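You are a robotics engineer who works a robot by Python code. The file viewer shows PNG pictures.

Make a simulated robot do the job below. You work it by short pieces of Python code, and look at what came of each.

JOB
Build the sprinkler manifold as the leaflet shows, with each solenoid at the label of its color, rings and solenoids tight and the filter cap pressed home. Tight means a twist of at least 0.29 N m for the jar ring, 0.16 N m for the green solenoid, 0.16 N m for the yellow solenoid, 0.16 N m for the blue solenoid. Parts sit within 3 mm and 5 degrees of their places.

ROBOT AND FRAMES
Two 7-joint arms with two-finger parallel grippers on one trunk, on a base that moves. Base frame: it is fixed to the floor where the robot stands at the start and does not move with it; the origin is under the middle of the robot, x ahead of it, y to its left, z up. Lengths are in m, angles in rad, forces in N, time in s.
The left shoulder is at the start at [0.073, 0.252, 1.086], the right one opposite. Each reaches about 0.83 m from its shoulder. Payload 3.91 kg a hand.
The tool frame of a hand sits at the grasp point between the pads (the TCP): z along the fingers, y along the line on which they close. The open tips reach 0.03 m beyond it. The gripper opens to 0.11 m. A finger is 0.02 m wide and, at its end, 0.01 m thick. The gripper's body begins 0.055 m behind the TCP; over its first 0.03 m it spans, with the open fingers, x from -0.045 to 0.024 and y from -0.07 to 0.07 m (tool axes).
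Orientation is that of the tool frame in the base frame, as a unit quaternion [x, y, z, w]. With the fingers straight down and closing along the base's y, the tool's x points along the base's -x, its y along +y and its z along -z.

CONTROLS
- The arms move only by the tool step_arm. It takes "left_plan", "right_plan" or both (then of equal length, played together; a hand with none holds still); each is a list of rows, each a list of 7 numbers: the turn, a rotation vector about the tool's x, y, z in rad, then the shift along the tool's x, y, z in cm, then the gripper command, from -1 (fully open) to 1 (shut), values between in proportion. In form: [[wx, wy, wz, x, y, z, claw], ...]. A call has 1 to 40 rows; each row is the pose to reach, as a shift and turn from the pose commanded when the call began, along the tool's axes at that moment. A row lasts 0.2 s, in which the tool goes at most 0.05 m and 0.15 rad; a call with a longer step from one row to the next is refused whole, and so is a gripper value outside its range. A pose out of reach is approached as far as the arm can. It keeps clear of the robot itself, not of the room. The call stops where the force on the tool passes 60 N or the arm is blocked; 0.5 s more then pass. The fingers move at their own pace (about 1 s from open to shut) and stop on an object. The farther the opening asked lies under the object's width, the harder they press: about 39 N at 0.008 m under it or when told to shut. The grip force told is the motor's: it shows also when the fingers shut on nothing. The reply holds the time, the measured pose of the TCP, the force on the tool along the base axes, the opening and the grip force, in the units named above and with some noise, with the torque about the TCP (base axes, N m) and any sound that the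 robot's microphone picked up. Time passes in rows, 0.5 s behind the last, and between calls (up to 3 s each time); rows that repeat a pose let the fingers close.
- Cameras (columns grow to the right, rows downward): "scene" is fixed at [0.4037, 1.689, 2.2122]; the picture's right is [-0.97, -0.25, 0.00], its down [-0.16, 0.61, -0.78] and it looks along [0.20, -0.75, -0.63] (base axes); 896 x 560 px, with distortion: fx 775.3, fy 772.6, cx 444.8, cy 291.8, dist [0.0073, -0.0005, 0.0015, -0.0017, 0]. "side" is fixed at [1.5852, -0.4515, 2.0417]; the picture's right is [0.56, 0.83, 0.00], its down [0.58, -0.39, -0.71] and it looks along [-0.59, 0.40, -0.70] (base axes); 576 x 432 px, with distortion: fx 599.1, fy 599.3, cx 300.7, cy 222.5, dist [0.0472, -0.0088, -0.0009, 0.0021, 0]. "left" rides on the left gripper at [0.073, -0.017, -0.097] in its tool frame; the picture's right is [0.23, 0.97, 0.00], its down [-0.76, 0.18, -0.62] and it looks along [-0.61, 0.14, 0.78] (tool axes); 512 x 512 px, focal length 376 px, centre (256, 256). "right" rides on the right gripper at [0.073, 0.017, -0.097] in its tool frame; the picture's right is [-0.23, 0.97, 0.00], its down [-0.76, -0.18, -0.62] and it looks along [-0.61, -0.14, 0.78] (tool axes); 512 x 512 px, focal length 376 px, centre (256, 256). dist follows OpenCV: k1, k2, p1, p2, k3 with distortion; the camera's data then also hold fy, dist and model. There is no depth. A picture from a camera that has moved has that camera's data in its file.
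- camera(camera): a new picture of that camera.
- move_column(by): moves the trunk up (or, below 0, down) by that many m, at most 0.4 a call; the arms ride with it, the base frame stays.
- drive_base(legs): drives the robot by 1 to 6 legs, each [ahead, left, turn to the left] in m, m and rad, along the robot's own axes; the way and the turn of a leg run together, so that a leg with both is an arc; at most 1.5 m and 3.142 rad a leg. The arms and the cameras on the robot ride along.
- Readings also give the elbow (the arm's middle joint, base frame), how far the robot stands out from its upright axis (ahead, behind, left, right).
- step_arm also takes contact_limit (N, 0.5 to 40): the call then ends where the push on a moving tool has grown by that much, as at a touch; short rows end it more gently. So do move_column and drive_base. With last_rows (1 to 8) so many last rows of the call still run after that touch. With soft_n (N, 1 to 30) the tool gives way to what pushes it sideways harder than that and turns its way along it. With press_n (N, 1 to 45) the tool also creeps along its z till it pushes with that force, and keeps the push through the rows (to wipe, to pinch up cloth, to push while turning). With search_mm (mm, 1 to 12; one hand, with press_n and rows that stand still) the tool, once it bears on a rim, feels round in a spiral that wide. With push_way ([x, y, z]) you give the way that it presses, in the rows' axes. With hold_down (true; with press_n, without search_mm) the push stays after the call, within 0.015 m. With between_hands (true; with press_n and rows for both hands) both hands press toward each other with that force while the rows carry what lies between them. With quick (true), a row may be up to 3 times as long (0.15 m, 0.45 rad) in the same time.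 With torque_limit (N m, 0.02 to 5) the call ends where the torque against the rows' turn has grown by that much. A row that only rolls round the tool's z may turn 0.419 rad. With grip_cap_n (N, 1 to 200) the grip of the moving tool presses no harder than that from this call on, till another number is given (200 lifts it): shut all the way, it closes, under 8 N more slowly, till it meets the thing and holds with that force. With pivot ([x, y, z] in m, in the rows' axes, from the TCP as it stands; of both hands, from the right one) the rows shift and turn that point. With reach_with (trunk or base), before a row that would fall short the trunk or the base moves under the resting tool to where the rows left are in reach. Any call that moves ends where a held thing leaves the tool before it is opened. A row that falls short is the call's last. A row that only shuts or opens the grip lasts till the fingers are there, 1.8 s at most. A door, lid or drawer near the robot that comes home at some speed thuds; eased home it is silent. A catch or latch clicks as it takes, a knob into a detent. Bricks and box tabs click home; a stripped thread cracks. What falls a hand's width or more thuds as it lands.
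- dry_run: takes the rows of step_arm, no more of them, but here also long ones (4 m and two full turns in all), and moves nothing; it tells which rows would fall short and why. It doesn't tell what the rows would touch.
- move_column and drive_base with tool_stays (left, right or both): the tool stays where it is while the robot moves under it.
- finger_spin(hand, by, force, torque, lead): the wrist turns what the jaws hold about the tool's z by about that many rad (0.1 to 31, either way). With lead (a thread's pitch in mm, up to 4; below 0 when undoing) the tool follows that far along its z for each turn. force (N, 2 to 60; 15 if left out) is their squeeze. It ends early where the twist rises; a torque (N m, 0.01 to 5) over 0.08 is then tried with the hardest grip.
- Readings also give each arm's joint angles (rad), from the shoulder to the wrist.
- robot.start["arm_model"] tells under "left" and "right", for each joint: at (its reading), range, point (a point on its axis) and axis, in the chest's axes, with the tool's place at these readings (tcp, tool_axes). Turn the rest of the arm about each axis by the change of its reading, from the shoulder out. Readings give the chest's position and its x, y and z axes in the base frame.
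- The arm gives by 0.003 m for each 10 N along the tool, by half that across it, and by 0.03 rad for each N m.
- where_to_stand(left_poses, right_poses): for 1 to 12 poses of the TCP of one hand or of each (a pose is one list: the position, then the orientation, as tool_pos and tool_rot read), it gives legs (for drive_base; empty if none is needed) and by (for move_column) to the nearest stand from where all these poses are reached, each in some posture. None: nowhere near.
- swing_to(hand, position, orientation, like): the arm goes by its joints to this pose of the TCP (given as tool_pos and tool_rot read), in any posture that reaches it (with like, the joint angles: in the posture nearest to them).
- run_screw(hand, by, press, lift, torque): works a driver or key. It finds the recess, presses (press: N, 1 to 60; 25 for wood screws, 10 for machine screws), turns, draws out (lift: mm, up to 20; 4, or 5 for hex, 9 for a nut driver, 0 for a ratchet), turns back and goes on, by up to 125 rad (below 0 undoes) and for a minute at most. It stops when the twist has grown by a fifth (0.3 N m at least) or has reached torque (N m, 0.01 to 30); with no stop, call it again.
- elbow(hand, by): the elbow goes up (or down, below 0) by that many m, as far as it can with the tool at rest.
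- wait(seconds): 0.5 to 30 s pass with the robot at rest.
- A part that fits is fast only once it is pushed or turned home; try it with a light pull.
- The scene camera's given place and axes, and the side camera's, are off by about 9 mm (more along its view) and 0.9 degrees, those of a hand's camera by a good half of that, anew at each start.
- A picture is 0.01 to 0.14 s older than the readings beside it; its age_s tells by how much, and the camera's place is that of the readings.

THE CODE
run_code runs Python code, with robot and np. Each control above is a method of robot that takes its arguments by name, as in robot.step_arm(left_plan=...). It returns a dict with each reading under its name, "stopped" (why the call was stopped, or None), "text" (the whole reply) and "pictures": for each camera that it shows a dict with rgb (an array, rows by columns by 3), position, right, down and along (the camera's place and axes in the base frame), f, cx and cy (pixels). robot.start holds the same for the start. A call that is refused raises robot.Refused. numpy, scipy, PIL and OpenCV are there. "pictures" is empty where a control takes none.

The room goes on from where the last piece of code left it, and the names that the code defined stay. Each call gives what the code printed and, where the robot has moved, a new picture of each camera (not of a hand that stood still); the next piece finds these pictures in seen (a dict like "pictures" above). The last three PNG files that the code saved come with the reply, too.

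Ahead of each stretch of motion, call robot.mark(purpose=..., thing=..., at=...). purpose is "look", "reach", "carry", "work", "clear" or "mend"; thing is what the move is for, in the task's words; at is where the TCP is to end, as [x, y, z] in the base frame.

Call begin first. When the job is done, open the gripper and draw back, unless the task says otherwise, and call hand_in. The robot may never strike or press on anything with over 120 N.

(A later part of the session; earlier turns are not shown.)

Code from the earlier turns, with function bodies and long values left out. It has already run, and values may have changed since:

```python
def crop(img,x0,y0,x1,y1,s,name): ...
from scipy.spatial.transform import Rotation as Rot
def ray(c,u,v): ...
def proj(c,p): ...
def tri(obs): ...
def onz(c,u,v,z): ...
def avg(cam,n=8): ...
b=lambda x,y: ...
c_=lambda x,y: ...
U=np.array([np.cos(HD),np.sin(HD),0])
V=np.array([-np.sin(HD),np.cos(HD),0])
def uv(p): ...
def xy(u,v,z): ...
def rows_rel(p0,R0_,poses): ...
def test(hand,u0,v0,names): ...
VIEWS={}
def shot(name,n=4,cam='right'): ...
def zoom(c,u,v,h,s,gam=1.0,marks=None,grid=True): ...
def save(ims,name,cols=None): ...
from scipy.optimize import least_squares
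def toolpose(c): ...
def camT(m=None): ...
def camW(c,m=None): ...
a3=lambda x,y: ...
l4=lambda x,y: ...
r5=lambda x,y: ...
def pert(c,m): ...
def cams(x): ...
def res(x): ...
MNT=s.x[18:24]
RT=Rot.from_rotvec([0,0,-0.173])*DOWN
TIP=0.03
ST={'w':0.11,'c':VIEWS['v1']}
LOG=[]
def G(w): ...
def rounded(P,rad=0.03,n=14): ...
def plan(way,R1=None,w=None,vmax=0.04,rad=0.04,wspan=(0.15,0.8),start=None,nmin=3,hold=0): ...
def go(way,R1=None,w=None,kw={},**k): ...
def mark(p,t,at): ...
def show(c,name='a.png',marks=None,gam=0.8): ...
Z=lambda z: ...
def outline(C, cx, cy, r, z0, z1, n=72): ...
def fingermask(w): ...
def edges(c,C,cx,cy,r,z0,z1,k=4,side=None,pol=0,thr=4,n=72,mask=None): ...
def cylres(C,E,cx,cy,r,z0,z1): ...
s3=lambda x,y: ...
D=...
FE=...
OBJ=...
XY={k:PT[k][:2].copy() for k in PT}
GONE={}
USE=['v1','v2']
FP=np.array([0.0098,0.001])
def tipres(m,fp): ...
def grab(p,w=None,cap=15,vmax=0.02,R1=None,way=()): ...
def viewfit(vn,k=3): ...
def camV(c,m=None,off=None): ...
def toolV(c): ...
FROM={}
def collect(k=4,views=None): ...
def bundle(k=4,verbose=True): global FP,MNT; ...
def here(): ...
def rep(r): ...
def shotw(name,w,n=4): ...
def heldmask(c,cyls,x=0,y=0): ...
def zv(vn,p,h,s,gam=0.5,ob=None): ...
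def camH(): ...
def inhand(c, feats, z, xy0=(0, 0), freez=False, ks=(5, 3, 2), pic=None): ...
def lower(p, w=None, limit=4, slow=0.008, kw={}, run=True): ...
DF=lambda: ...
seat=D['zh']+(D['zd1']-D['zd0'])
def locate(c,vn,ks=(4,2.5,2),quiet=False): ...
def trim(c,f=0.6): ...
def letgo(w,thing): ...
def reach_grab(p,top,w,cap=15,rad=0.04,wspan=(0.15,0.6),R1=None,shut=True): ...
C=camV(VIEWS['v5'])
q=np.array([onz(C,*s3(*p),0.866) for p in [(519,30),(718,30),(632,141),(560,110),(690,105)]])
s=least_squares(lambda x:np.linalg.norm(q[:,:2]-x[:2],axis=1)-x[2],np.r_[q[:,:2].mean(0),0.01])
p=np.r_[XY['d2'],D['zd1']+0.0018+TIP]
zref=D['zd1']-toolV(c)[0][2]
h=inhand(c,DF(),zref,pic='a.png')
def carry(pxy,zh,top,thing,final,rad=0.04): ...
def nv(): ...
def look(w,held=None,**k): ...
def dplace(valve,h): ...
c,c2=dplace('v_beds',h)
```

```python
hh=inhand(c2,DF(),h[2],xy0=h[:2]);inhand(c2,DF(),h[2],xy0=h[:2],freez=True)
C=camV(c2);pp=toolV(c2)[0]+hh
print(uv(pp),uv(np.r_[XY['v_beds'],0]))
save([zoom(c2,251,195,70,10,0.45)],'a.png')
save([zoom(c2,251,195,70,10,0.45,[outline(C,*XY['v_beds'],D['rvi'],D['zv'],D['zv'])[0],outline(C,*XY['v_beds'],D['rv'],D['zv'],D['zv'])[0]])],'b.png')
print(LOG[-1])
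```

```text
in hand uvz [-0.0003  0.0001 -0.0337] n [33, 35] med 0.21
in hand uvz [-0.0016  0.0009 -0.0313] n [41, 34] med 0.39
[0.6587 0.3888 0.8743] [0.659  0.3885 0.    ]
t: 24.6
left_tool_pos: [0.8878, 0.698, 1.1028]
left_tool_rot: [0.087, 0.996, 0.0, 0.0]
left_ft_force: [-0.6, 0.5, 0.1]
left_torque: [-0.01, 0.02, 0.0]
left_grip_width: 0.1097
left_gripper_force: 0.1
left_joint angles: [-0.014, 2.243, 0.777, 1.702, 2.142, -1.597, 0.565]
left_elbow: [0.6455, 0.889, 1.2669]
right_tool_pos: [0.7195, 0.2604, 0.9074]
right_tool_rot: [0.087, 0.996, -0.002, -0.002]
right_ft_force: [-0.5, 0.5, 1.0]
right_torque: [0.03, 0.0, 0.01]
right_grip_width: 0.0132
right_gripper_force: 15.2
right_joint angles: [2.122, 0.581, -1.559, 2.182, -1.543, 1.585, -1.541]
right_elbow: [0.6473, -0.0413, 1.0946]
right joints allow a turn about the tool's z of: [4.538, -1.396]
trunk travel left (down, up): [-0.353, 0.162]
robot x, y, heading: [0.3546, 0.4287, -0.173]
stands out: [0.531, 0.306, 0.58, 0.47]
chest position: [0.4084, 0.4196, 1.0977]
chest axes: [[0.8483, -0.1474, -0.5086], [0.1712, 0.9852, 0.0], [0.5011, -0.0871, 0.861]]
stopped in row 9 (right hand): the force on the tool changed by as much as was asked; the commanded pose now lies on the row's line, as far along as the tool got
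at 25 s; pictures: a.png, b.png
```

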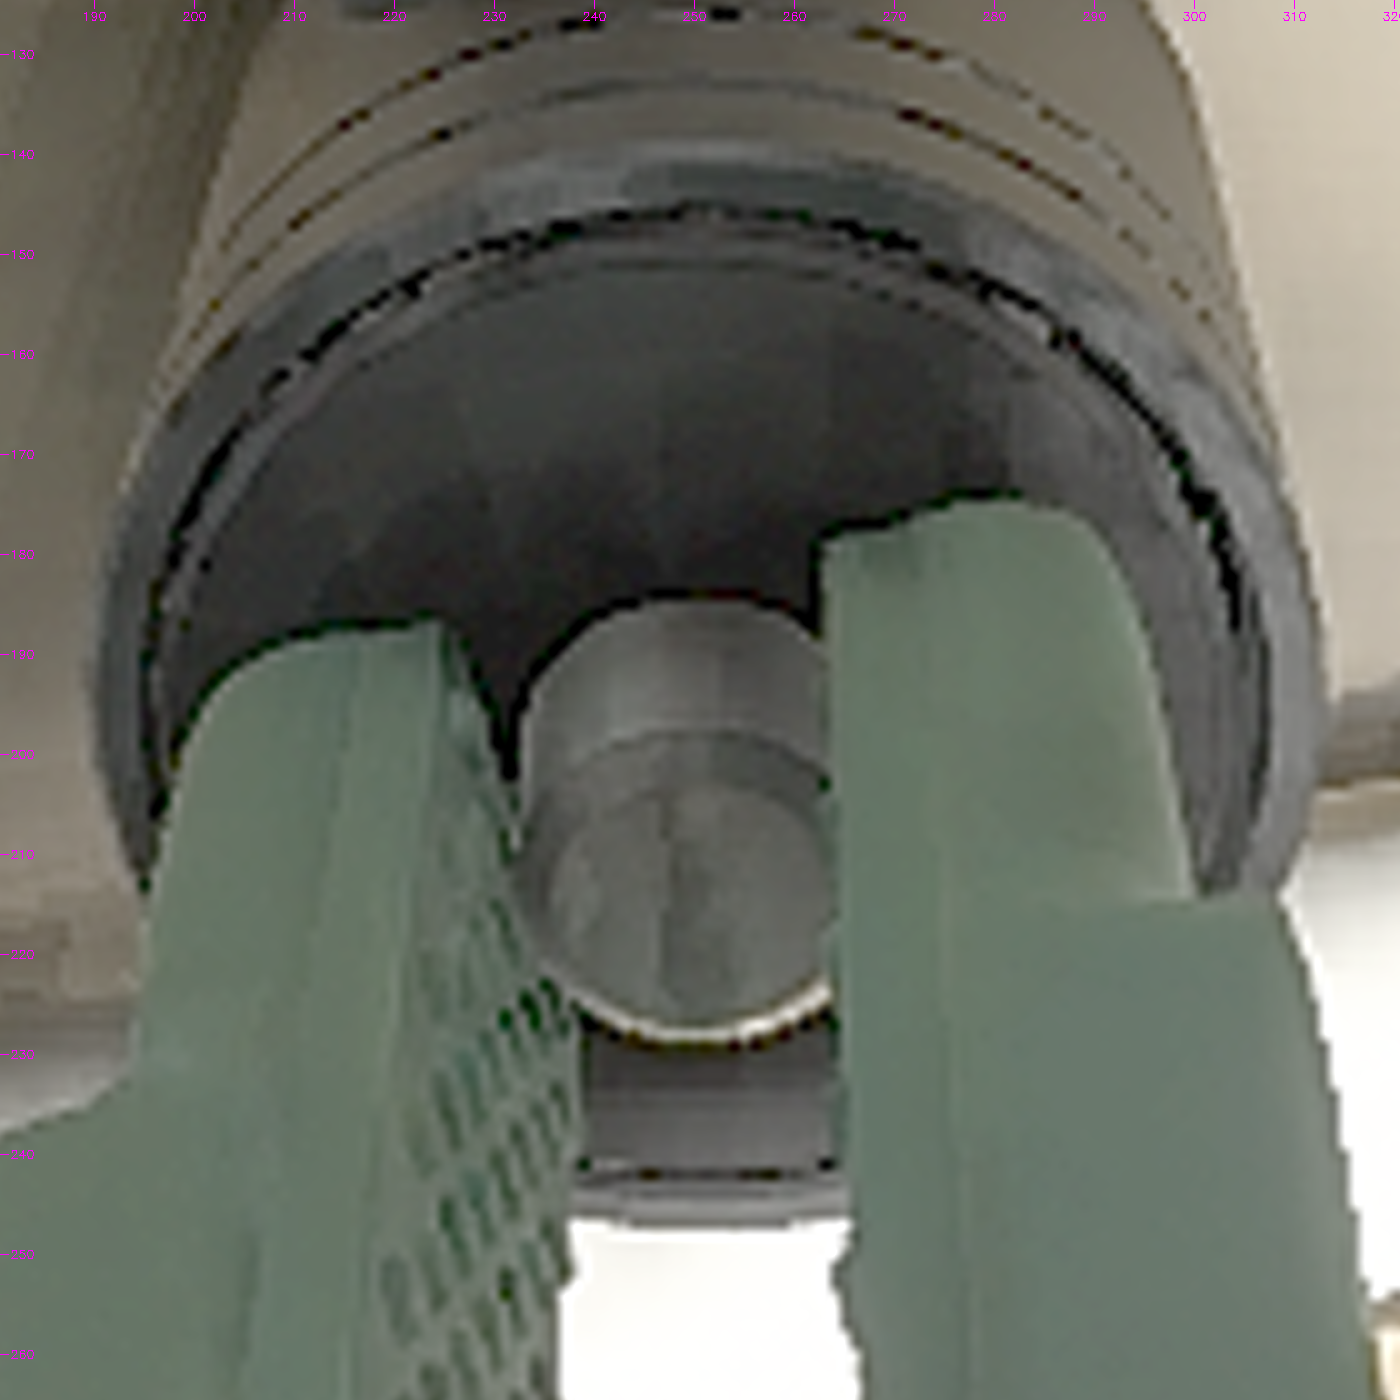

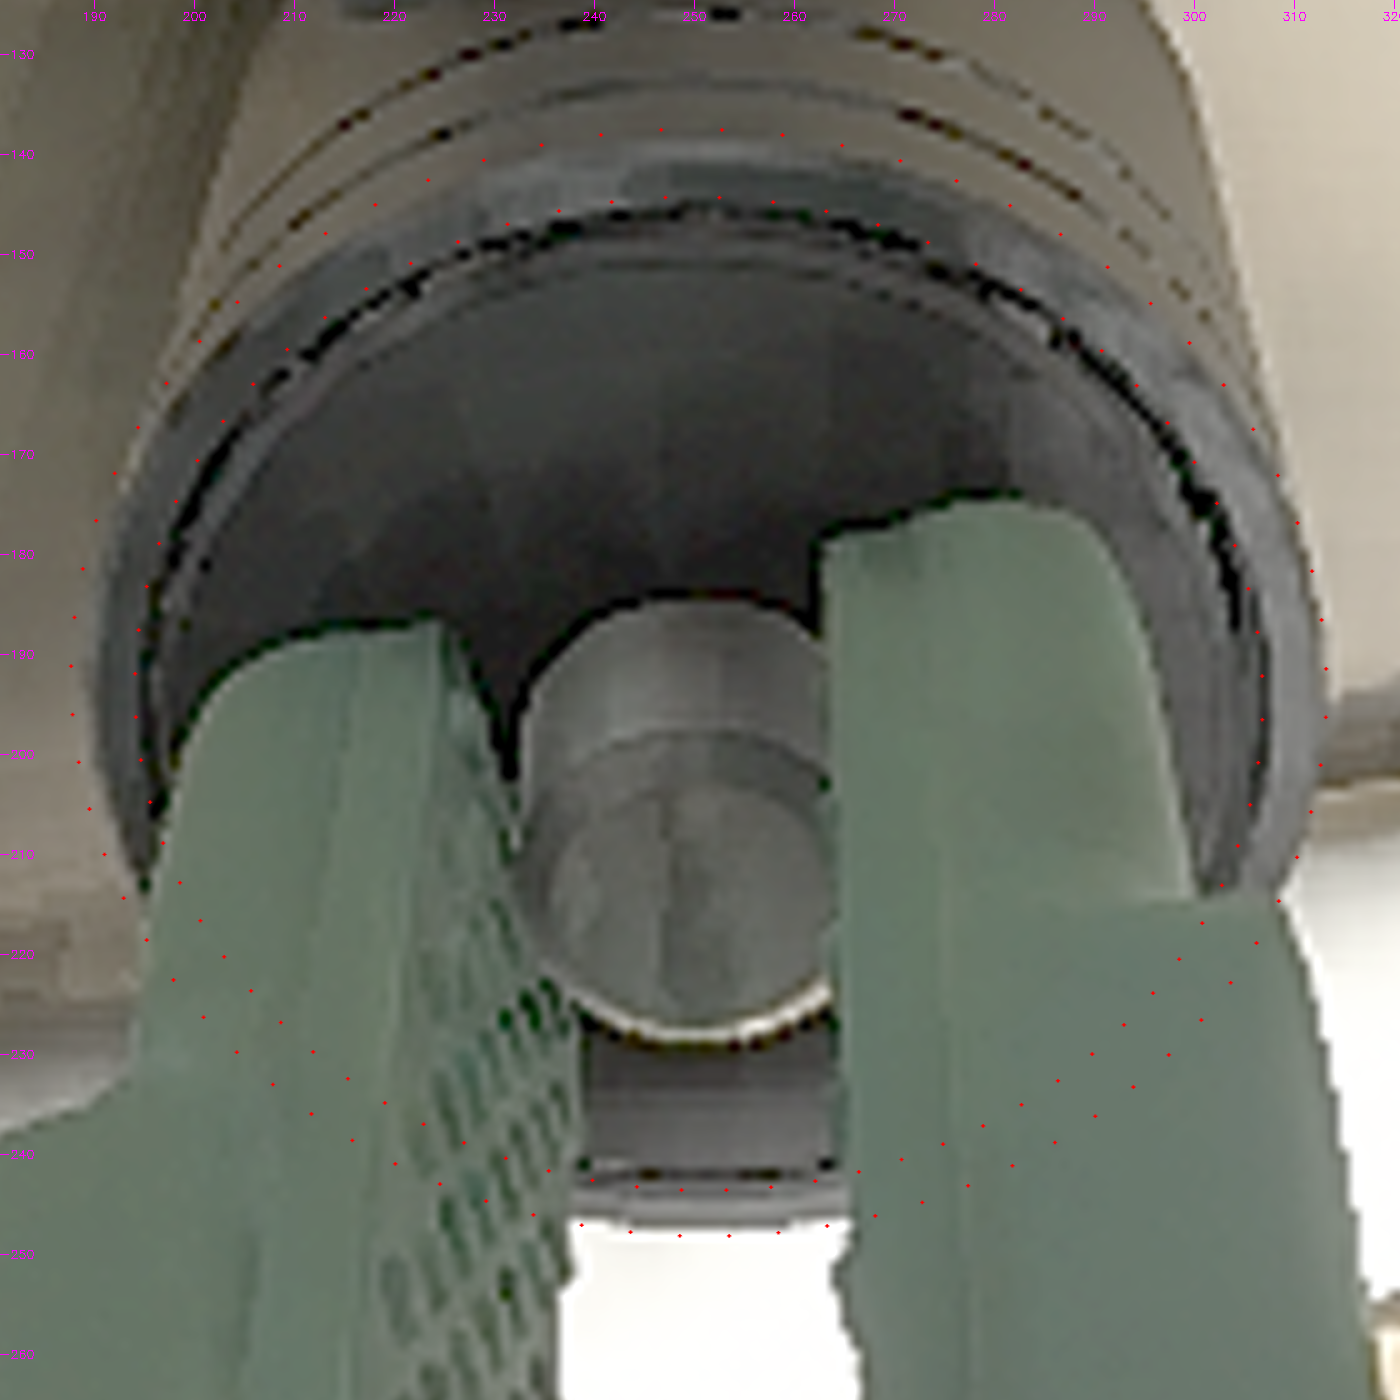

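```python
D.update(rv=0.0246,rvi=0.0221,rh=0.0103)
p0,_=here();p=np.r_[p0[:2],seat-h[2]]
r=lower(p-Z(0.0015),limit=8)
c2=look(0.0136,[(0.0215,0.031,0.035)]);hh=inhand(c2,DF()[1:],h[2],xy0=h[:2]);print('disc top',toolV(c2)[0][2]+hh[2],'aim',seat)
save([zoom(c2,251,195,70,8,0.45)],'a.png')
```

```text
t 25.9 stop stopped in row 4 (right hand): the force on the tool changed by as much as was asked; the commanded pose now lies on the row's line, as far along as the tool got | tcp uv [0.6598 0.3911 0.9079] rd [0.6578 0.3885 0.9074] rot [-0.0036  0.0008  0.0006] w 0.0132 gf 15.4 F [0.8, -1.3, 1.3] T [-0.06, -0.07, 0.03]
   q [2.121, 0.578, -1.559, 2.182, -1.546, 1.587, -1.538] ["right joints allow a turn about the tool's z of: [4.538, -1.396]", "stopped in row 4 (right hand): the force on the tool changed by as much as was asked; the commanded pose now lies on the row's line, as far along as the tool got"]
v11 off [-0.0009 -0.0009  0.0005 -0.0018  0.0013 -0.0019] med 0.33 ['v_beds', 'v_lawn', 'v_pots'] tcp [0.6589 0.3898 0.9083] rot [-0.0054  0.0021 -0.0013]
in hand uvz [-0.0002  0.     -0.0337] n [33] med 0.05
disc top 0.8746792979072018 aim 0.8695506366100616
at 26 s; pictures: scene, side, a.png
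```

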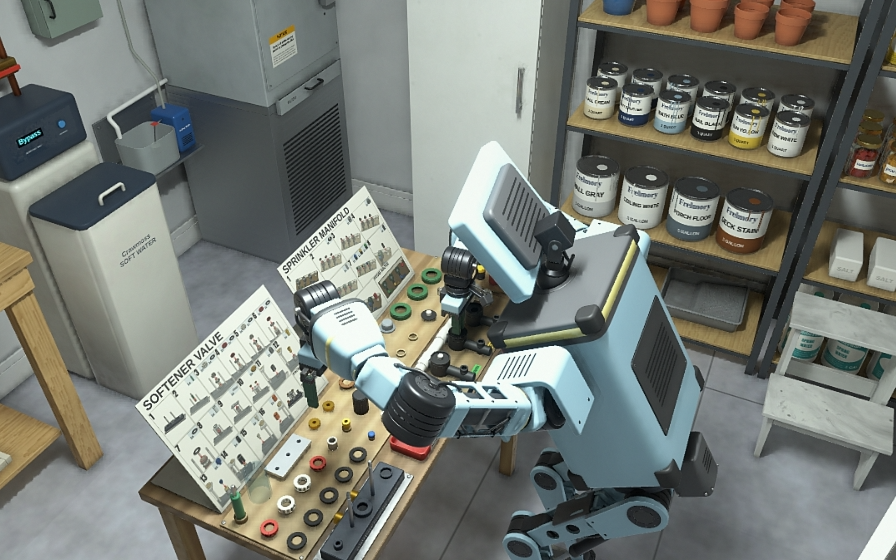

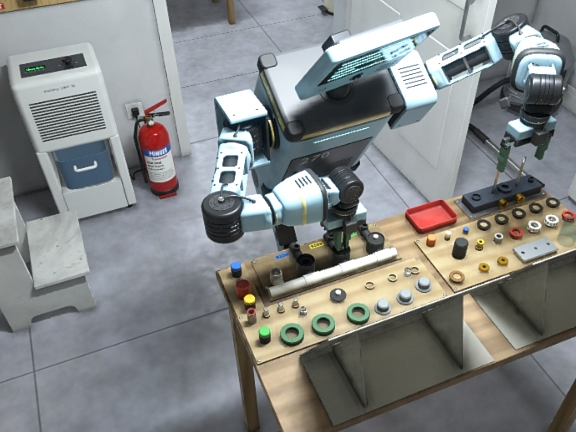

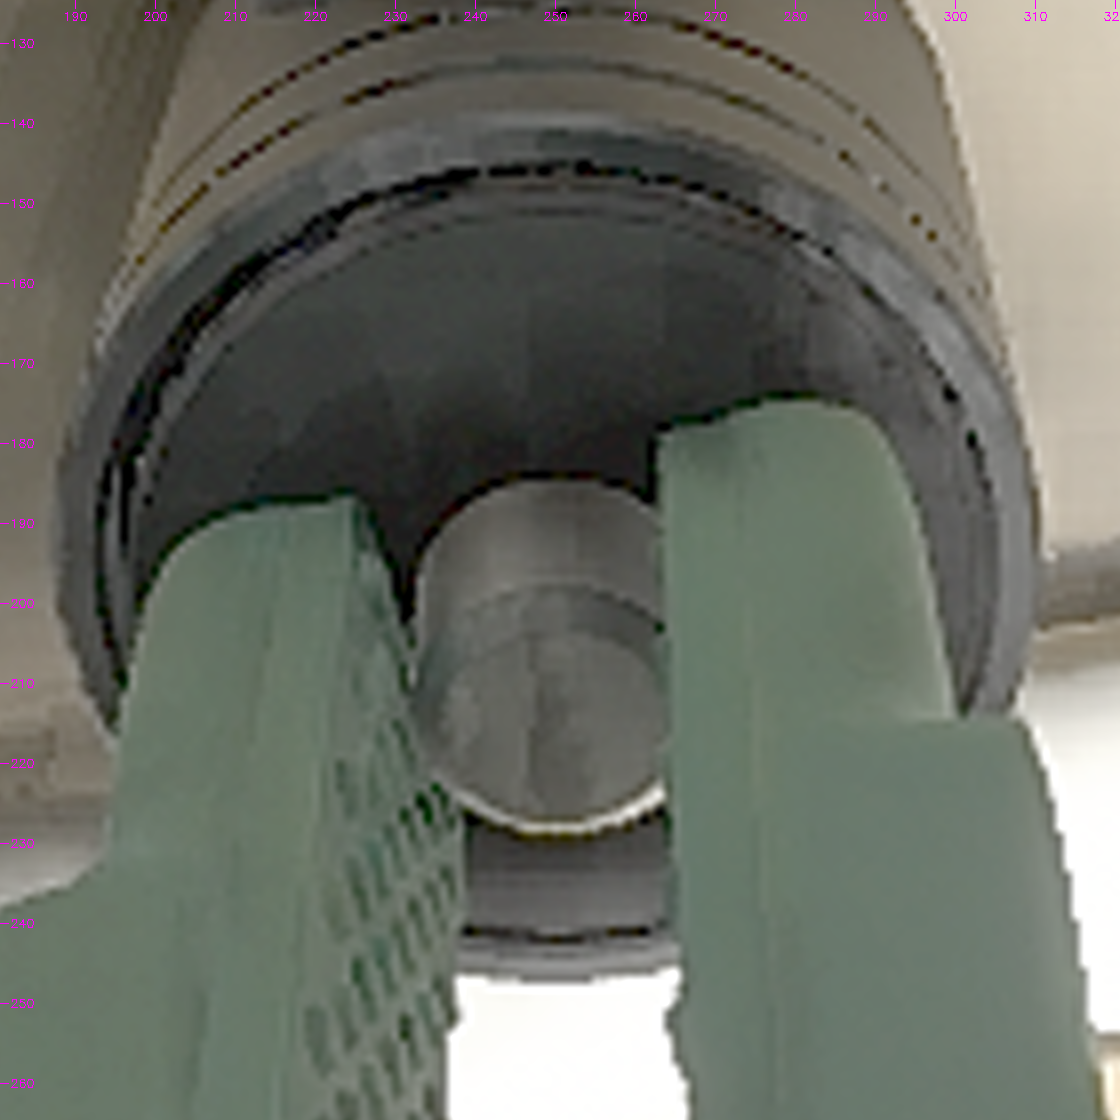

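```python
def rowsto(P,g=None,R=None):
    p0,R0_=here();g=G(ST['w']) if g is None else g
    rv=np.zeros(3) if R is None else (R0_.inv()*R).as_rotvec()
    return [[float(x) for x in np.r_[rv,R0_.inv().apply(np.array(p)-p0)*100,g]] for p in P]
p0,_=here();p=np.r_[XY['v_beds'],seat]-hh-V*0.0002
print(uv(p-p0))
mark('mend','diaphragm',p)
P=[np.r_[(p0[:2]+p[:2])/2,p0[2]+0.0005],np.r_[p[:2],p0[2]+0.0008]]+[np.r_[p[:2],z] for z in np.linspace(p0[2],p[2]-0.0012,7)]
r=robot.step_arm(right_plan=rowsto(P+[P[-1]]*2),contact_limit=6);rep(r)
c2=look(0.0136,[(0.0215,0.031,0.035)]);hh=inhand(c2,DF()[1:],h[2],xy0=h[:2]);print('disc top',toolV(c2)[0][2]+hh[2],'aim',seat)
save([zoom(c2,251,195,70,8,0.45)],'a.png')
```

```text
[ 0.0003 -0.0015 -0.0051]
t 27.7 stop stopped in row 6 (right hand): the force on the tool changed by as much as was asked; the commanded pose now lies on the row's line, as far along as the tool got | tcp uv [0.6593 0.3888 0.9088] rd [0.6587 0.3885 0.9074] rot [-0.0035  0.0021  0.0023] w 0.0132 gf 15.7 F [0.9, 0.1, 0.1] T [-0.01, -0.02, 0.0]
   q [2.119, 0.583, -1.557, 2.182, -1.546, 1.587, -1.541] ["right joints allow a turn about the tool's z of: [4.538, -1.396]", "stopped in row 6 (right hand): the force on the tool changed by as much as was asked; the commanded pose now lies on the row's line, as far along as the tool got"]
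v12 off [-0.0005 -0.0001 -0.0002  0.0012  0.0009 -0.0025] med 0.34 ['v_lawn', 'v_pots'] tcp [0.6586 0.3886 0.9084] rot [-0.0023  0.0031 -0.0001]
in hand uvz [-0.0003 -0.     -0.0337] n [33] med 0.06
disc top 0.8747518864925059 aim 0.8695506366100616
at 28 s; pictures: scene, side, a.png
```

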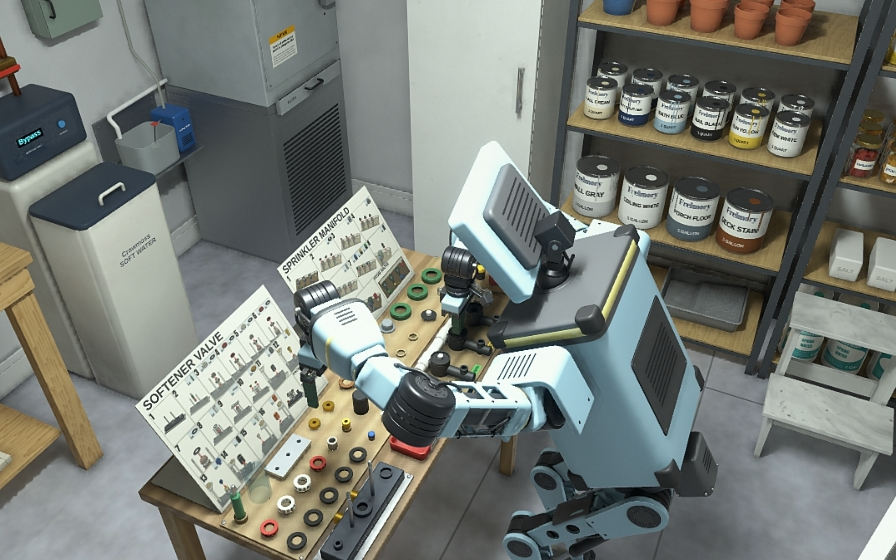

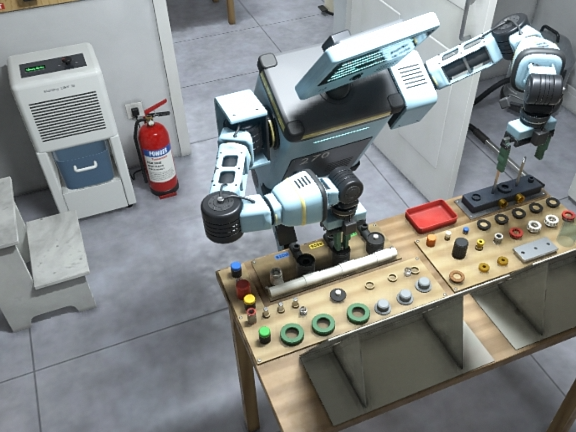

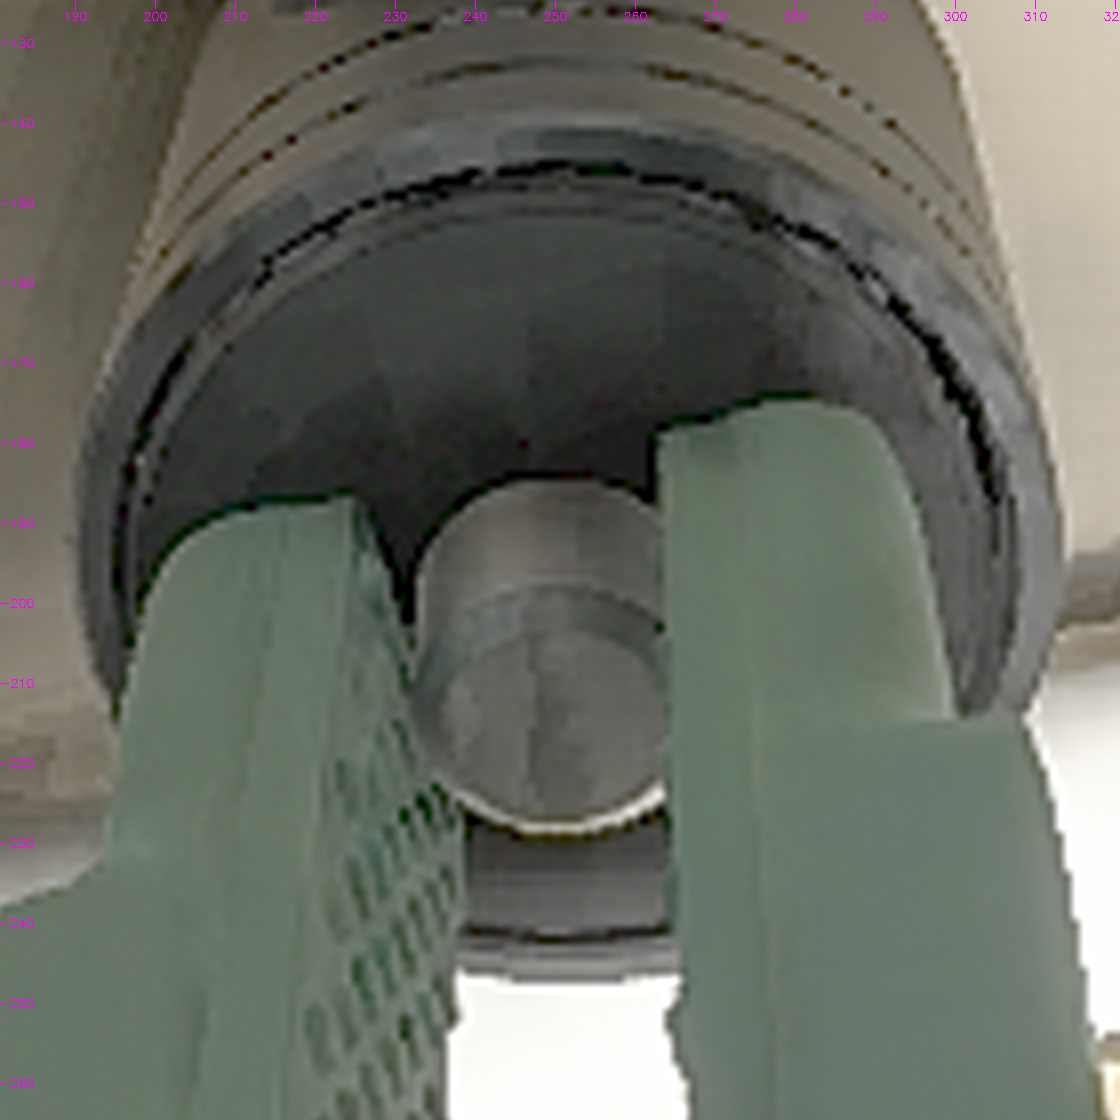

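```python
p0,_=here()
P=[p0+U*d-V*d*0.15 for d in (0.0003,0.0006,0.0009,0.0011,0.0011,0.0011,0.0011)]
r=robot.step_arm(right_plan=rowsto(P),press_n=3.5);rep(r)
c2=look(0.0136,[(0.0215,0.031,0.035)]);hh=inhand(c2,DF()[1:],h[2],xy0=h[:2]);print('disc top',toolV(c2)[0][2]+hh[2],'aim',seat)
save([zoom(c2,251,195,70,8,0.45)],'a.png')
```

```text
t 29.5 stop None | tcp uv [0.6596 0.3892 0.9042] rd [0.66   0.3877 0.9038] rot [-0.0038  0.0024 -0.0005] w 0.0132 gf 14.9 F [-0.2, 0.7, 0.5] T [0.0, -0.01, 0.01]
   q [2.112, 0.583, -1.562, 2.18, -1.557, 1.583, -1.545] ["right joints allow a turn about the tool's z of: [4.538, -1.396]"]
v13 off [-0.0002 -0.0007  0.0002 -0.0006  0.0005 -0.001 ] med 0.31 ['v_lawn', 'v_pots'] tcp [0.6595 0.3883 0.9044] rot [-0.0044  0.0029 -0.0015]
in hand uvz [-0.0003  0.     -0.0337] n [33] med 0.07
disc top 0.8707831516012372 aim 0.8695506366100616
at 30 s; pictures: scene, right, side, a.png
```

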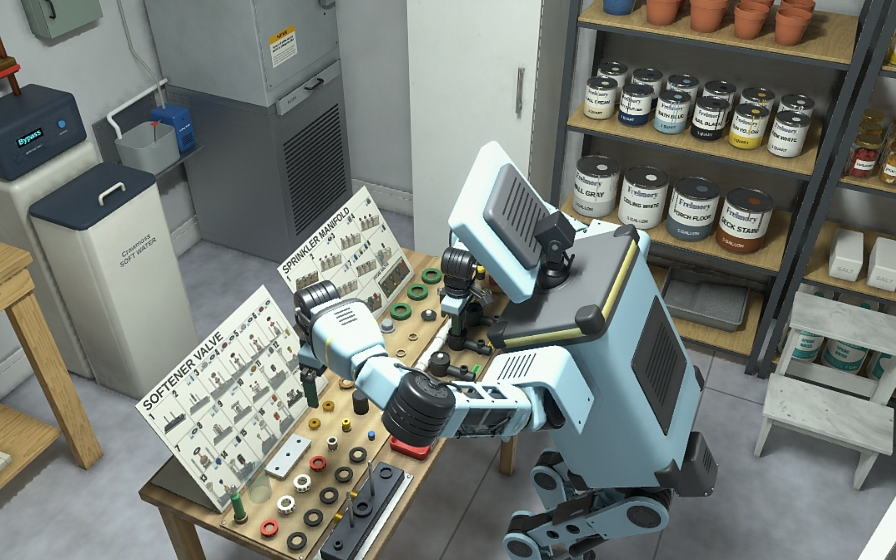

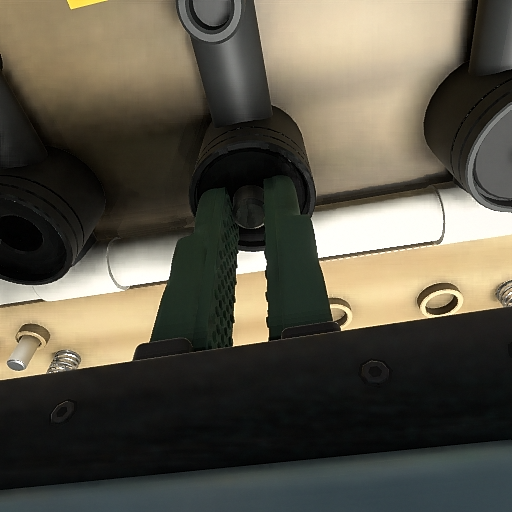

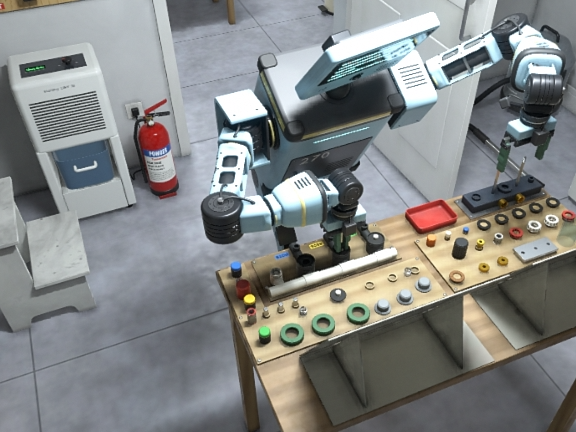

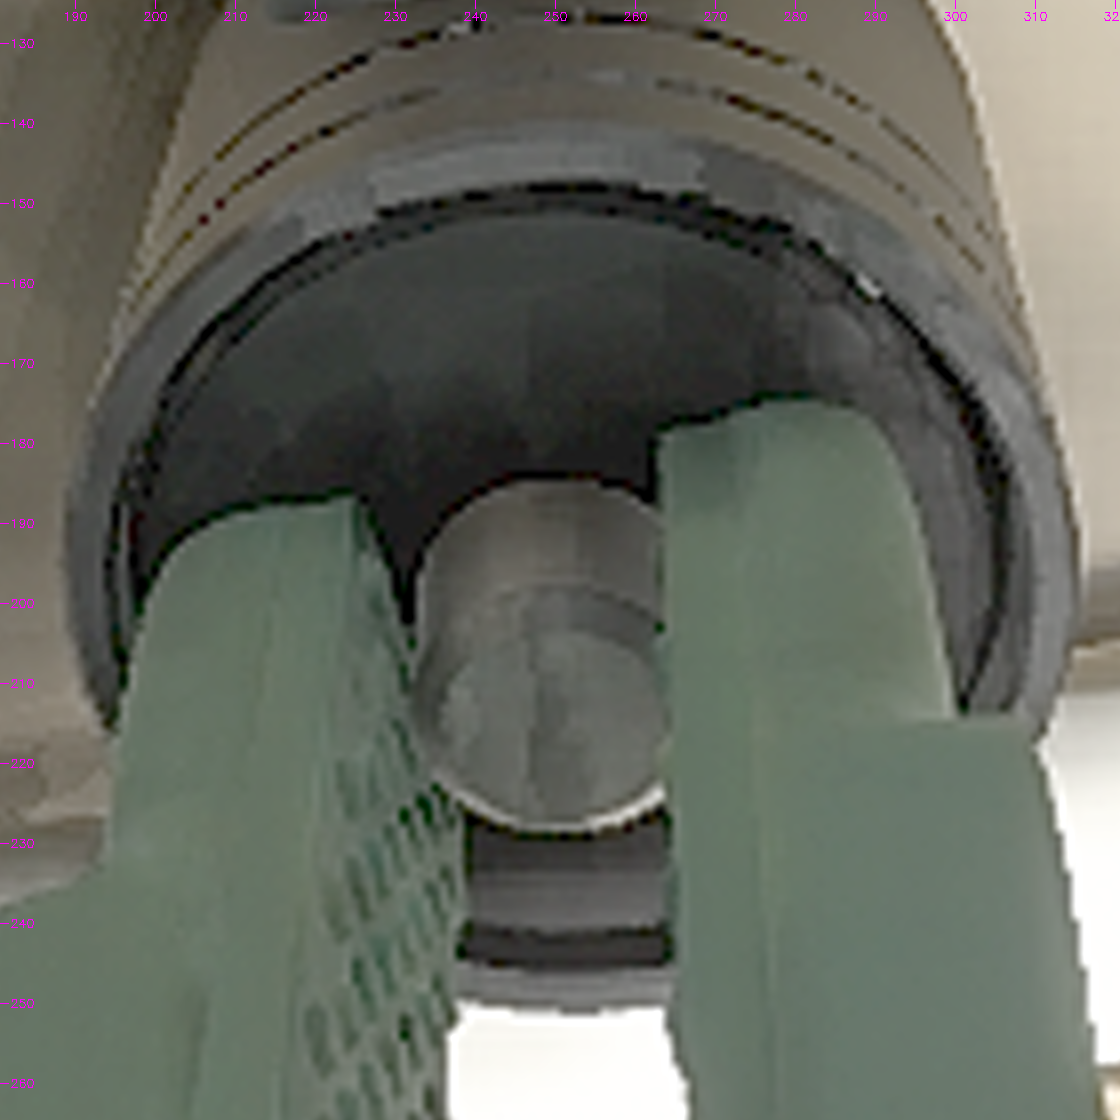

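```python
letgo(0.019,'diaphragm');OBJ['v_beds']='valve2'
p=np.r_[XY['d1'],D['zd1']+0.0012+TIP]
mark('reach','diaphragm',p)
r=reach_grab(p,0.925,0.028)
GONE['d1']=len(USE)
c=look(0.0136,[(0.0225,0.031,0.036)])
zref=D['zd1']-toolV(c)[0][2];h=inhand(c,DF(),zref)
show(c,'a.png',[o[3] for o in c['ob']],gam=0.6)
print(USE,list(VIEWS))
```

```text
t 30.1 stop None | tcp uv [0.6596 0.3891 0.9041] rd [0.6599 0.3877 0.9037] rot [-0.004   0.0026 -0.0004] w 0.0189 gf 0.1 F [-0.8, 0.0, -1.0] T [0.0, 0.02, 0.0]
   q [2.112, 0.583, -1.562, 2.18, -1.557, 1.583, -1.545] ["right joints allow a turn about the tool's z of: [4.538, -1.396]"]
t 34.0 stop None | tcp uv [0.7761 0.3219 0.8691] rd [0.7749 0.3223 0.8702] rot [-0.0022 -0.0014  0.0024] w 0.0129 gf 11.6 F [-0.2, 0.1, -0.8] T [-0.03, -0.02, 0.0]
   q [2.025, 0.681, -1.574, 1.826, -1.641, 1.536, -1.995] ["right joints allow a turn about the tool's z of: [4.887, -0.873]"]
v14 off [-0.0013  0.0006  0.001   0.0009  0.     -0.0013] med 0.28 ['b1', 'ring1', 'ring2', 'ring3'] tcp [0.7746 0.3223 0.8701] rot [-0.0014 -0.0014  0.0011]
in hand uvz [-0.0013  0.0002 -0.0312] n [34, 33] med 0.09
['v1', 'v2', 'v3', 'v4', 'v5', 'v6', 'v9', 'v10', 'v11', 'v12', 'v13', 'v14'] ['v1', 'v2', 'v0', 'v3', 'tmp', 'v4', 'v5', 'v6', 'v9', 'v10', 'v11', 'v12', 'v13', 'v14']
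at 34 s; pictures: scene, right, side, a.png
```

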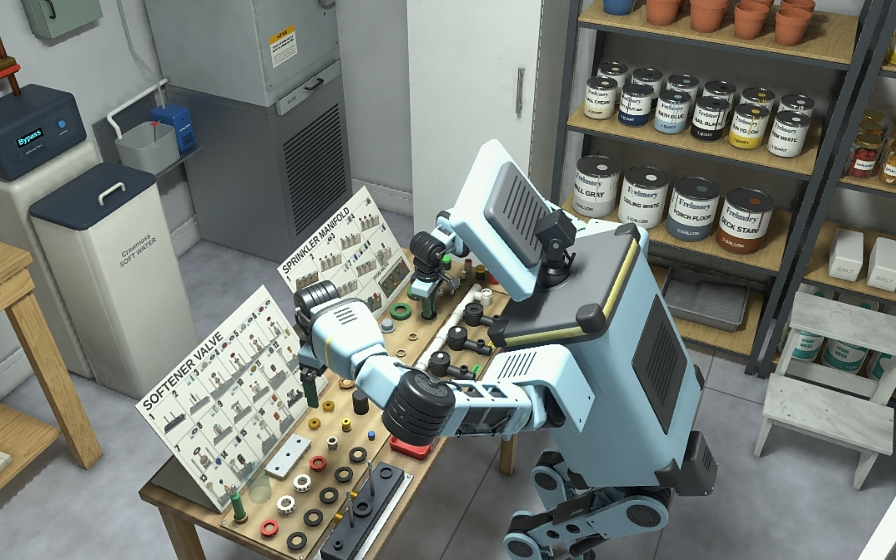

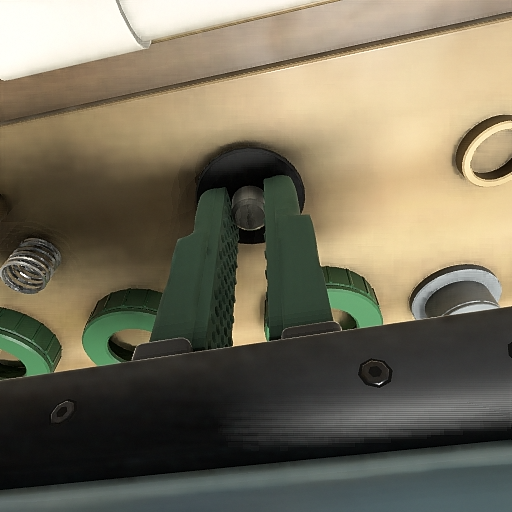

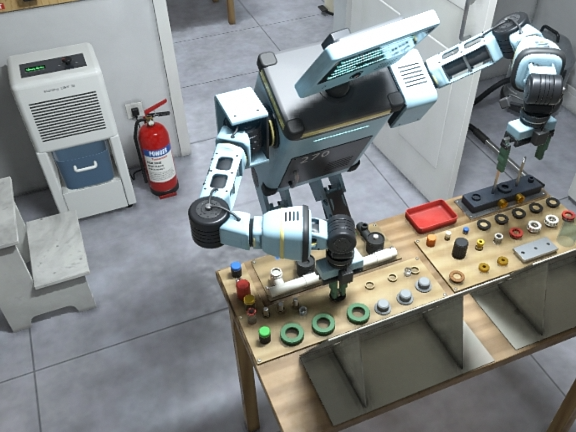

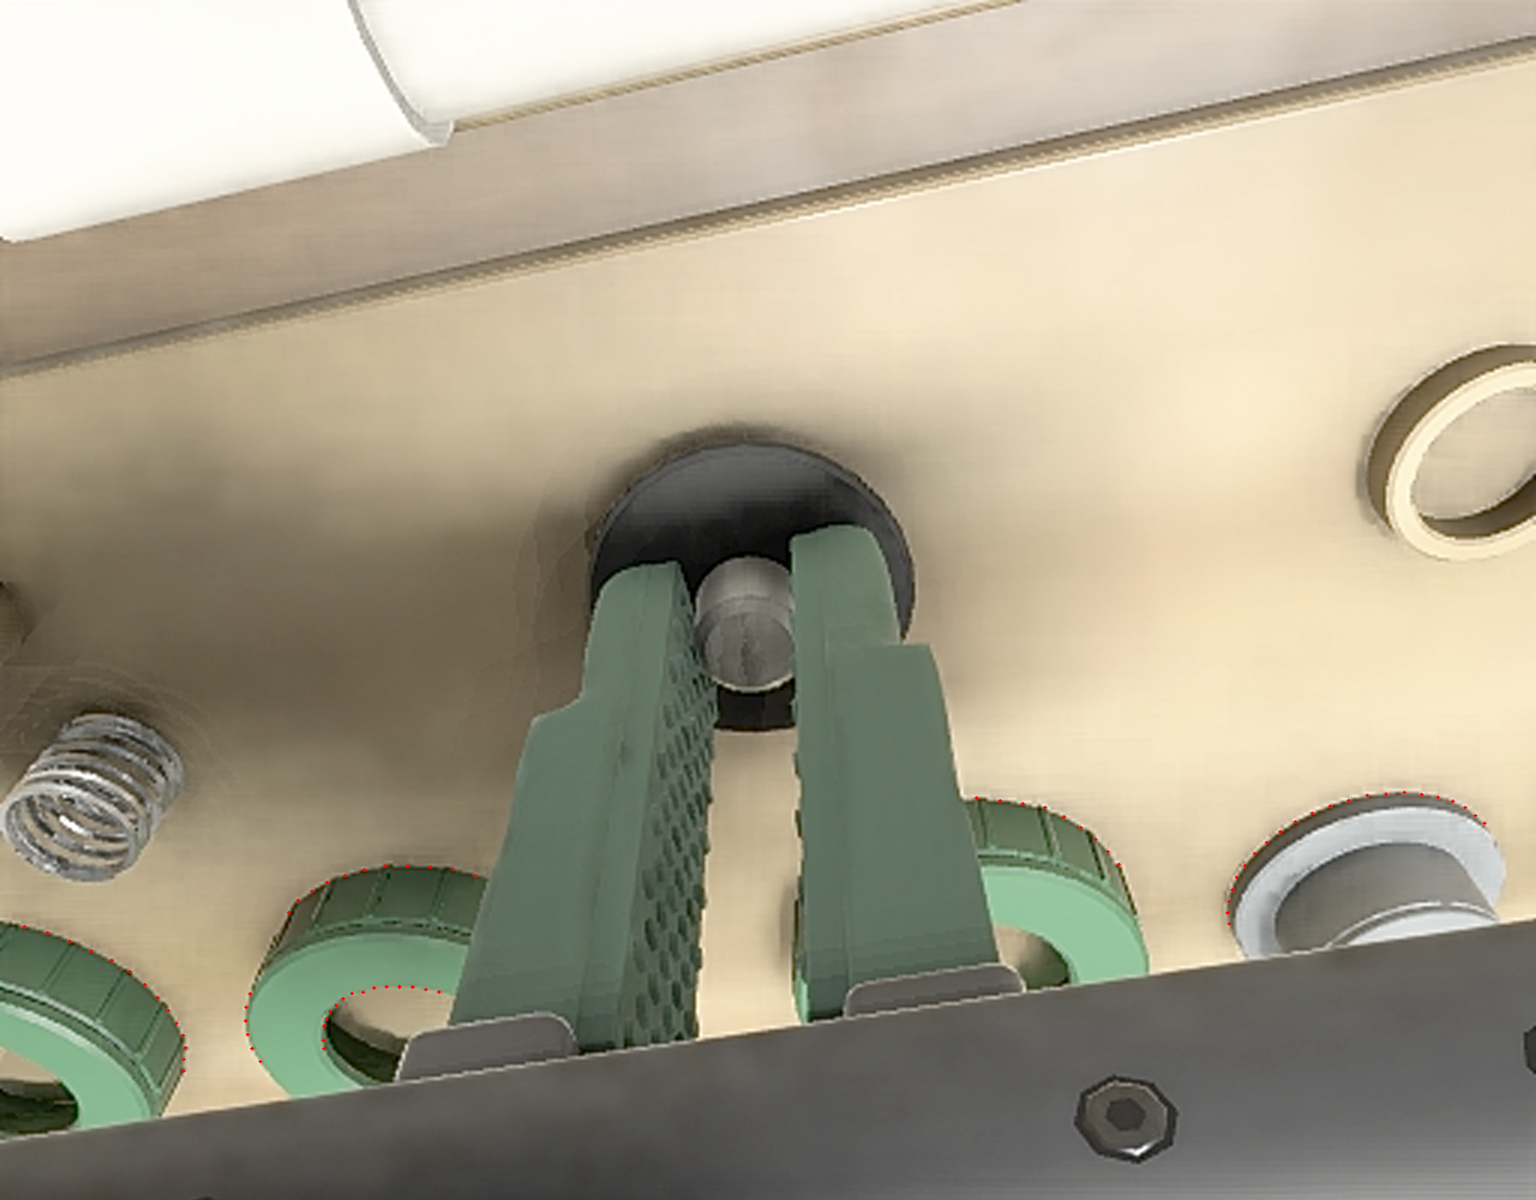

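```python
UNTIL={('v_lawn','rh'):USE.index('v5'),('v_beds','rh'):USE.index('v10')}
for k in('v_lawn','v_beds','v_pots'): OBJ[k]='valve'
D.update(rv2=0.0246,rbo=0.0097,rbi=0.0070,zbo=0.866)
FE['valve']=[('rv','zv','zv','far',1),('rvi','zv','zv',None,1),('rh','zh','zh','near',1),('rv2','zM','zM','near',1),('rv','zv','zv','near',-1)]
FE['boss']=[('rbo','zbo','zbo',None,-1),('rbi','zbo','zbo',None,1)]
FE['brass']=[('rn','zB','zn','near',1),('rni','zn','zn','far',1),('rn','zn','zn','near',-1)]
XY['s_lawn']=xy(0.5961,0.4953,0)[:2];XY['s_beds']=xy(0.5942,0.3904,0)[:2];XY['s_pots']=xy(0.5926,0.2858,0)[:2]
for k in('s_lawn','s_beds','s_pots'): OBJ[k]='boss'
for k,vn in(('3','v4'),('2','v9')): XY['n'+k]=XY['d'+k].copy();OBJ['n'+k]='brass';FROM['n'+k]=USE.index(vn)
BIAS={}
def collect(k=4,views=None):
    out=[]
    for vi,vn in enumerate(USE):
        if views and vn not in views: continue
        c=VIEWS[vn];C=camV(c)
        for o,t in OBJ.items():
            if vi>=GONE.get(o,999) or vi<FROM.get(o,0): continue
            q=proj(C,np.r_[XY[o],0.85])
            if q.min()<-90 or q.max()>600: continue
            for f in FE[t]:
                if vi>=UNTIL.get((o,f[0]),999): continue
                E=edges(c,C,*XY[o],D[f[0]],D[f[1]],D[f[2]],k=k,side=f[3],pol=f[4],n=64 if t=='valve' else 48,thr=3)
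                if len(E)>=6: out.append((vn,o,f,E))
    return out
rob=lambda e:np.sign(e)*0.5*np.sqrt(np.log1p((e/0.5)**2))
SGO=np.array([0.0006]*3+[0.0012]*3)
def bundle(k=4,verbose=True,views=None,fixm=False):
    global MNT,FP
    ob=collect(k,views);on=sorted({o[1] for o in ob});dn_=sorted({x for o in ob for x in o[2][:3]});vs=[v for v in USE if v in {o[0] for o in ob}];fs=sorted({o[2] for o in ob},key=str)
    i1=8;i2=i1+len(dn_);i3=i2+2*len(on);i4=i3+6*len(vs)
    x0=np.r_[MNT,FP,[D[d] for d in dn_],np.concatenate([XY[o] for o in on]),np.concatenate([VIEWS[v].get('off',np.zeros(6)) for v in vs]),[BIAS.get(f,0)*1e-3 for f in fs]]
    N=len(x0);idx=[np.r_[np.arange(6),i3+6*vs.index(vn)+np.arange(6),i2+2*on.index(o)+np.arange(2),[i1+dn_.index(d) for d in f[:3]],i4+fs.index(f)] for vn,o,f,E in ob]
    def pri(x): return np.concatenate([tipres(x[:6],x[6:8])*1.5,x[:3]/0.004,x[3:6]/0.006,(x[:6]-x0[:6])/(1e-6 if fixm else 1),(x[6:i3]-x0[6:i3])/0.004,x[i3:i4]/np.tile(SGO,len(vs)),x[i4:]/0.0004])
    x=x0.copy()
    for it in range(5):
        CS={}
        for i,vn in enumerate(vs):
            y=np.r_[x[:6],x[i3+6*i:i3+6*i+6]];CS[vn]=[camV(VIEWS[vn],(y+d)[:6],(y+d)[6:]) for d in np.vstack([np.zeros(12),np.eye(12)*1e-6])]
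        A=np.zeros((N,N));g=np.zeros(N);al=[]
        for (vn,o,f,E),ix in zip(ob,idx):
            y=x[ix[12:17]];Cs=CS[vn];e0=cylres(Cs[0],E,*y)
            J=np.stack([cylres(C,E,*y)-e0 for C in Cs[1:]]+[cylres(Cs[0],E,*(y+d))-e0 for d in np.eye(5)*1e-6],1)/1e-6
            J=np.c_[J,np.full(len(E),-1e3)];e=e0-x[ix[17]]*1e3;w=1/(1+(e/0.5)**2);al.append(e)
            np.add.at(A,(ix[:,None],ix[None,:]),J.T@(J*w[:,None]));np.add.at(g,ix,J.T@(w*e))
        p0=pri(x);Jp=np.stack([pri(x+d)-p0 for d in np.eye(N)*1e-7],1)/1e-7
        x=x-np.linalg.solve(A+Jp.T@Jp,g+Jp.T@p0)
    MNT=x[:6];FP=x[6:8];D.update(zip(dn_,x[i1:i2]));XY.update(zip(on,x[i2:i3].reshape(-1,2)));BIAS.update(zip(fs,x[i4:]*1e3))
    for i,v in enumerate(vs): VIEWS[v]['off']=x[i3+6*i:i3+6*i+6]
    if verbose:
        print('mount',MNT,'FP',FP,'med',np.median(np.abs(np.concatenate(al))),'tips',tipres(MNT,FP).round(1));print({k:round(float(v),4) for k,v in D.items()})
        print({o:uv(np.r_[XY[o],0])[:2].round(4).tolist() for o in on});print({f[0]+str(f[3]):round(float(BIAS[f]),2) for f in fs})
        for v in vs[-14:]: print(v,VIEWS[v]['off'],uv(toolV(VIEWS[v])[0]))
    return ob
def locate(c,vn,ks=(4,2.5,2),quiet=False):
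    if vn not in USE: USE.append(vn)
    for k in ks:
        ob=collect(k,[vn])
        if not ob: print('no landmarks');return ob
        def res(x):
            C=camV(c,off=x);e=np.concatenate([cylres(C,E,*XY[o],D[f[0]],D[f[1]],D[f[2]])-BIAS.get(f,0) for _,o,f,E in ob])
            return np.r_[rob(e),x/SGO]
        s=least_squares(res,c.get('off',np.zeros(6)),x_scale=0.001);c['off']=s.x
    p,R=toolV(c);e=(R*RT.inv()).as_rotvec()
    if not quiet: print(vn,'off',s.x,'med',np.median(np.abs(s.fun)).round(2),sorted({o[1] for o in ob}),'tcp',uv(p),'rot',e)
    return ob
import time;t=time.time()
bundle(3.5,False);bundle(2.5,False);ob=bundle(2);print(time.time()-t)
show(VIEWS['v9'],'a.png',[o[3] for o in ob if o[0]=='v9'],gam=0.5)
```

```text
mount [ 0.0015  0.0021  0.     -0.0055  0.0033 -0.0047] FP [0.0099 0.0012] med 0.1723309743915015 tips [ 0.2  0.  -0.1  0.  -0.3 -0.6 -0.2  0.5  0.   0.5  0.1  0.5  0.   0.
  0.2 -1. ]
{'zB': 0.8308, 'rd': 0.021, 'zd0': 0.8368, 'zd1': 0.8392, 'rs': 0.0069, 'zs': 0.8494, 'rf': 0.0214, 'zf': 0.8306, 'rb': 0.0156, 'zb': 0.8502, 'rr': 0.029, 'zr': 0.8459, 'ri': 0.0161, 'rn': 0.0128, 'zn': 0.8367, 'rsc': 0.0043, 'zsc': 0.8299, 'rni': 0.0096, 'rv': 0.0246, 'zv': 0.8727, 'rvi': 0.0218, 'rh': 0.0104, 'zh': 0.8675, 'zM': 0.8288, 'rv2': 0.0251, 'zsM': 0.8276, 'rbo': 0.0094, 'rbi': 0.0074, 'zbo': 0.8657}
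{'b1': [0.8544, 0.4107], 'b2': [0.8496, 0.4783], 'b3': [0.8332, 0.5438], 'brass': [0.7773, 0.5516], 'd1': [0.7735, 0.3239], 'd2': [0.7756, 0.416], 'd3': [0.7766, 0.484], 'n2': [0.7752, 0.416], 'n3': [0.7763, 0.4837], 'ring1': [0.8394, 0.1669], 'ring2': [0.8439, 0.2489], 'ring3': [0.849, 0.3432], 's_beds': [0.5946, 0.3903], 's_lawn': [0.5961, 0.4948], 'screw3': [0.7411, 0.5821], 'screw4': [0.8787, 0.5801], 'screw6': [0.6737, 0.5403], 'v_beds': [0.6593, 0.3889], 'v_lawn': [0.661, 0.4936], 'v_pots': [0.6577, 0.2843]}
{'rbfar': -0.04, 'rbiNone': -0.05, 'rboNone': 0.0, 'rdNone': 0.22, 'rfnear': 0.11, 'rhnear': 0.33, 'riNone': 0.22, 'rnnear': -0.02, 'rnifar': 0.07, 'rrNone': -0.08, 'rsNone': -0.09, 'rscNone': 0.13, 'rvfar': 0.54, 'rvnear': -0.54, 'rv2near': -0.12, 'rviNone': 0.65}
v1 [-0.0001  0.0002 -0.0003  0.0002  0.0004  0.0008] [0.6941 0.4026 1.0779]
v2 [-0.0001 -0.0001 -0.0002 -0.0001  0.0003  0.0006] [0.7776 0.4837 0.9167]
v3 [ 0.0002  0.0008  0.      0.0007 -0.      0.0001] [0.7775 0.4843 0.8702]
v4 [ 0.0012 -0.0004 -0.0012 -0.0005 -0.0008  0.0002] [0.662  0.492  0.9426]
v5 [-0.0004 -0.0003  0.0006  0.     -0.0004  0.0011] [0.6612 0.4936 0.9007]
v6 [ 0.0005 -0.0002  0.0013 -0.0001 -0.0005  0.0003] [0.7762 0.4157 0.8723]
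v9 [-0.      0.0009  0.0004 -0.0002 -0.0004  0.0009] [0.6605 0.3887 0.9301]
v10 [-0.0006 -0.0002 -0.0002  0.0001 -0.0004 -0.0024] [0.6593 0.389  0.908 ]
v11 [-0.0005 -0.001   0.0002 -0.0012  0.0007 -0.0004] [0.6595 0.3899 0.908 ]
v12 [ 0.0002  0.0001 -0.0009  0.0003  0.0004 -0.0015] [0.6594 0.3889 0.9078]
v13 [ 0.0005 -0.0008 -0.0002 -0.0002  0.0003  0.0007] [0.6602 0.3885 0.904 ]
v14 [-0.0009  0.0012  0.0009  0.0011  0.0001 -0.0003] [0.775  0.3229 0.8699]
6.172931671142578
at 34 s; pictures: a.png
```

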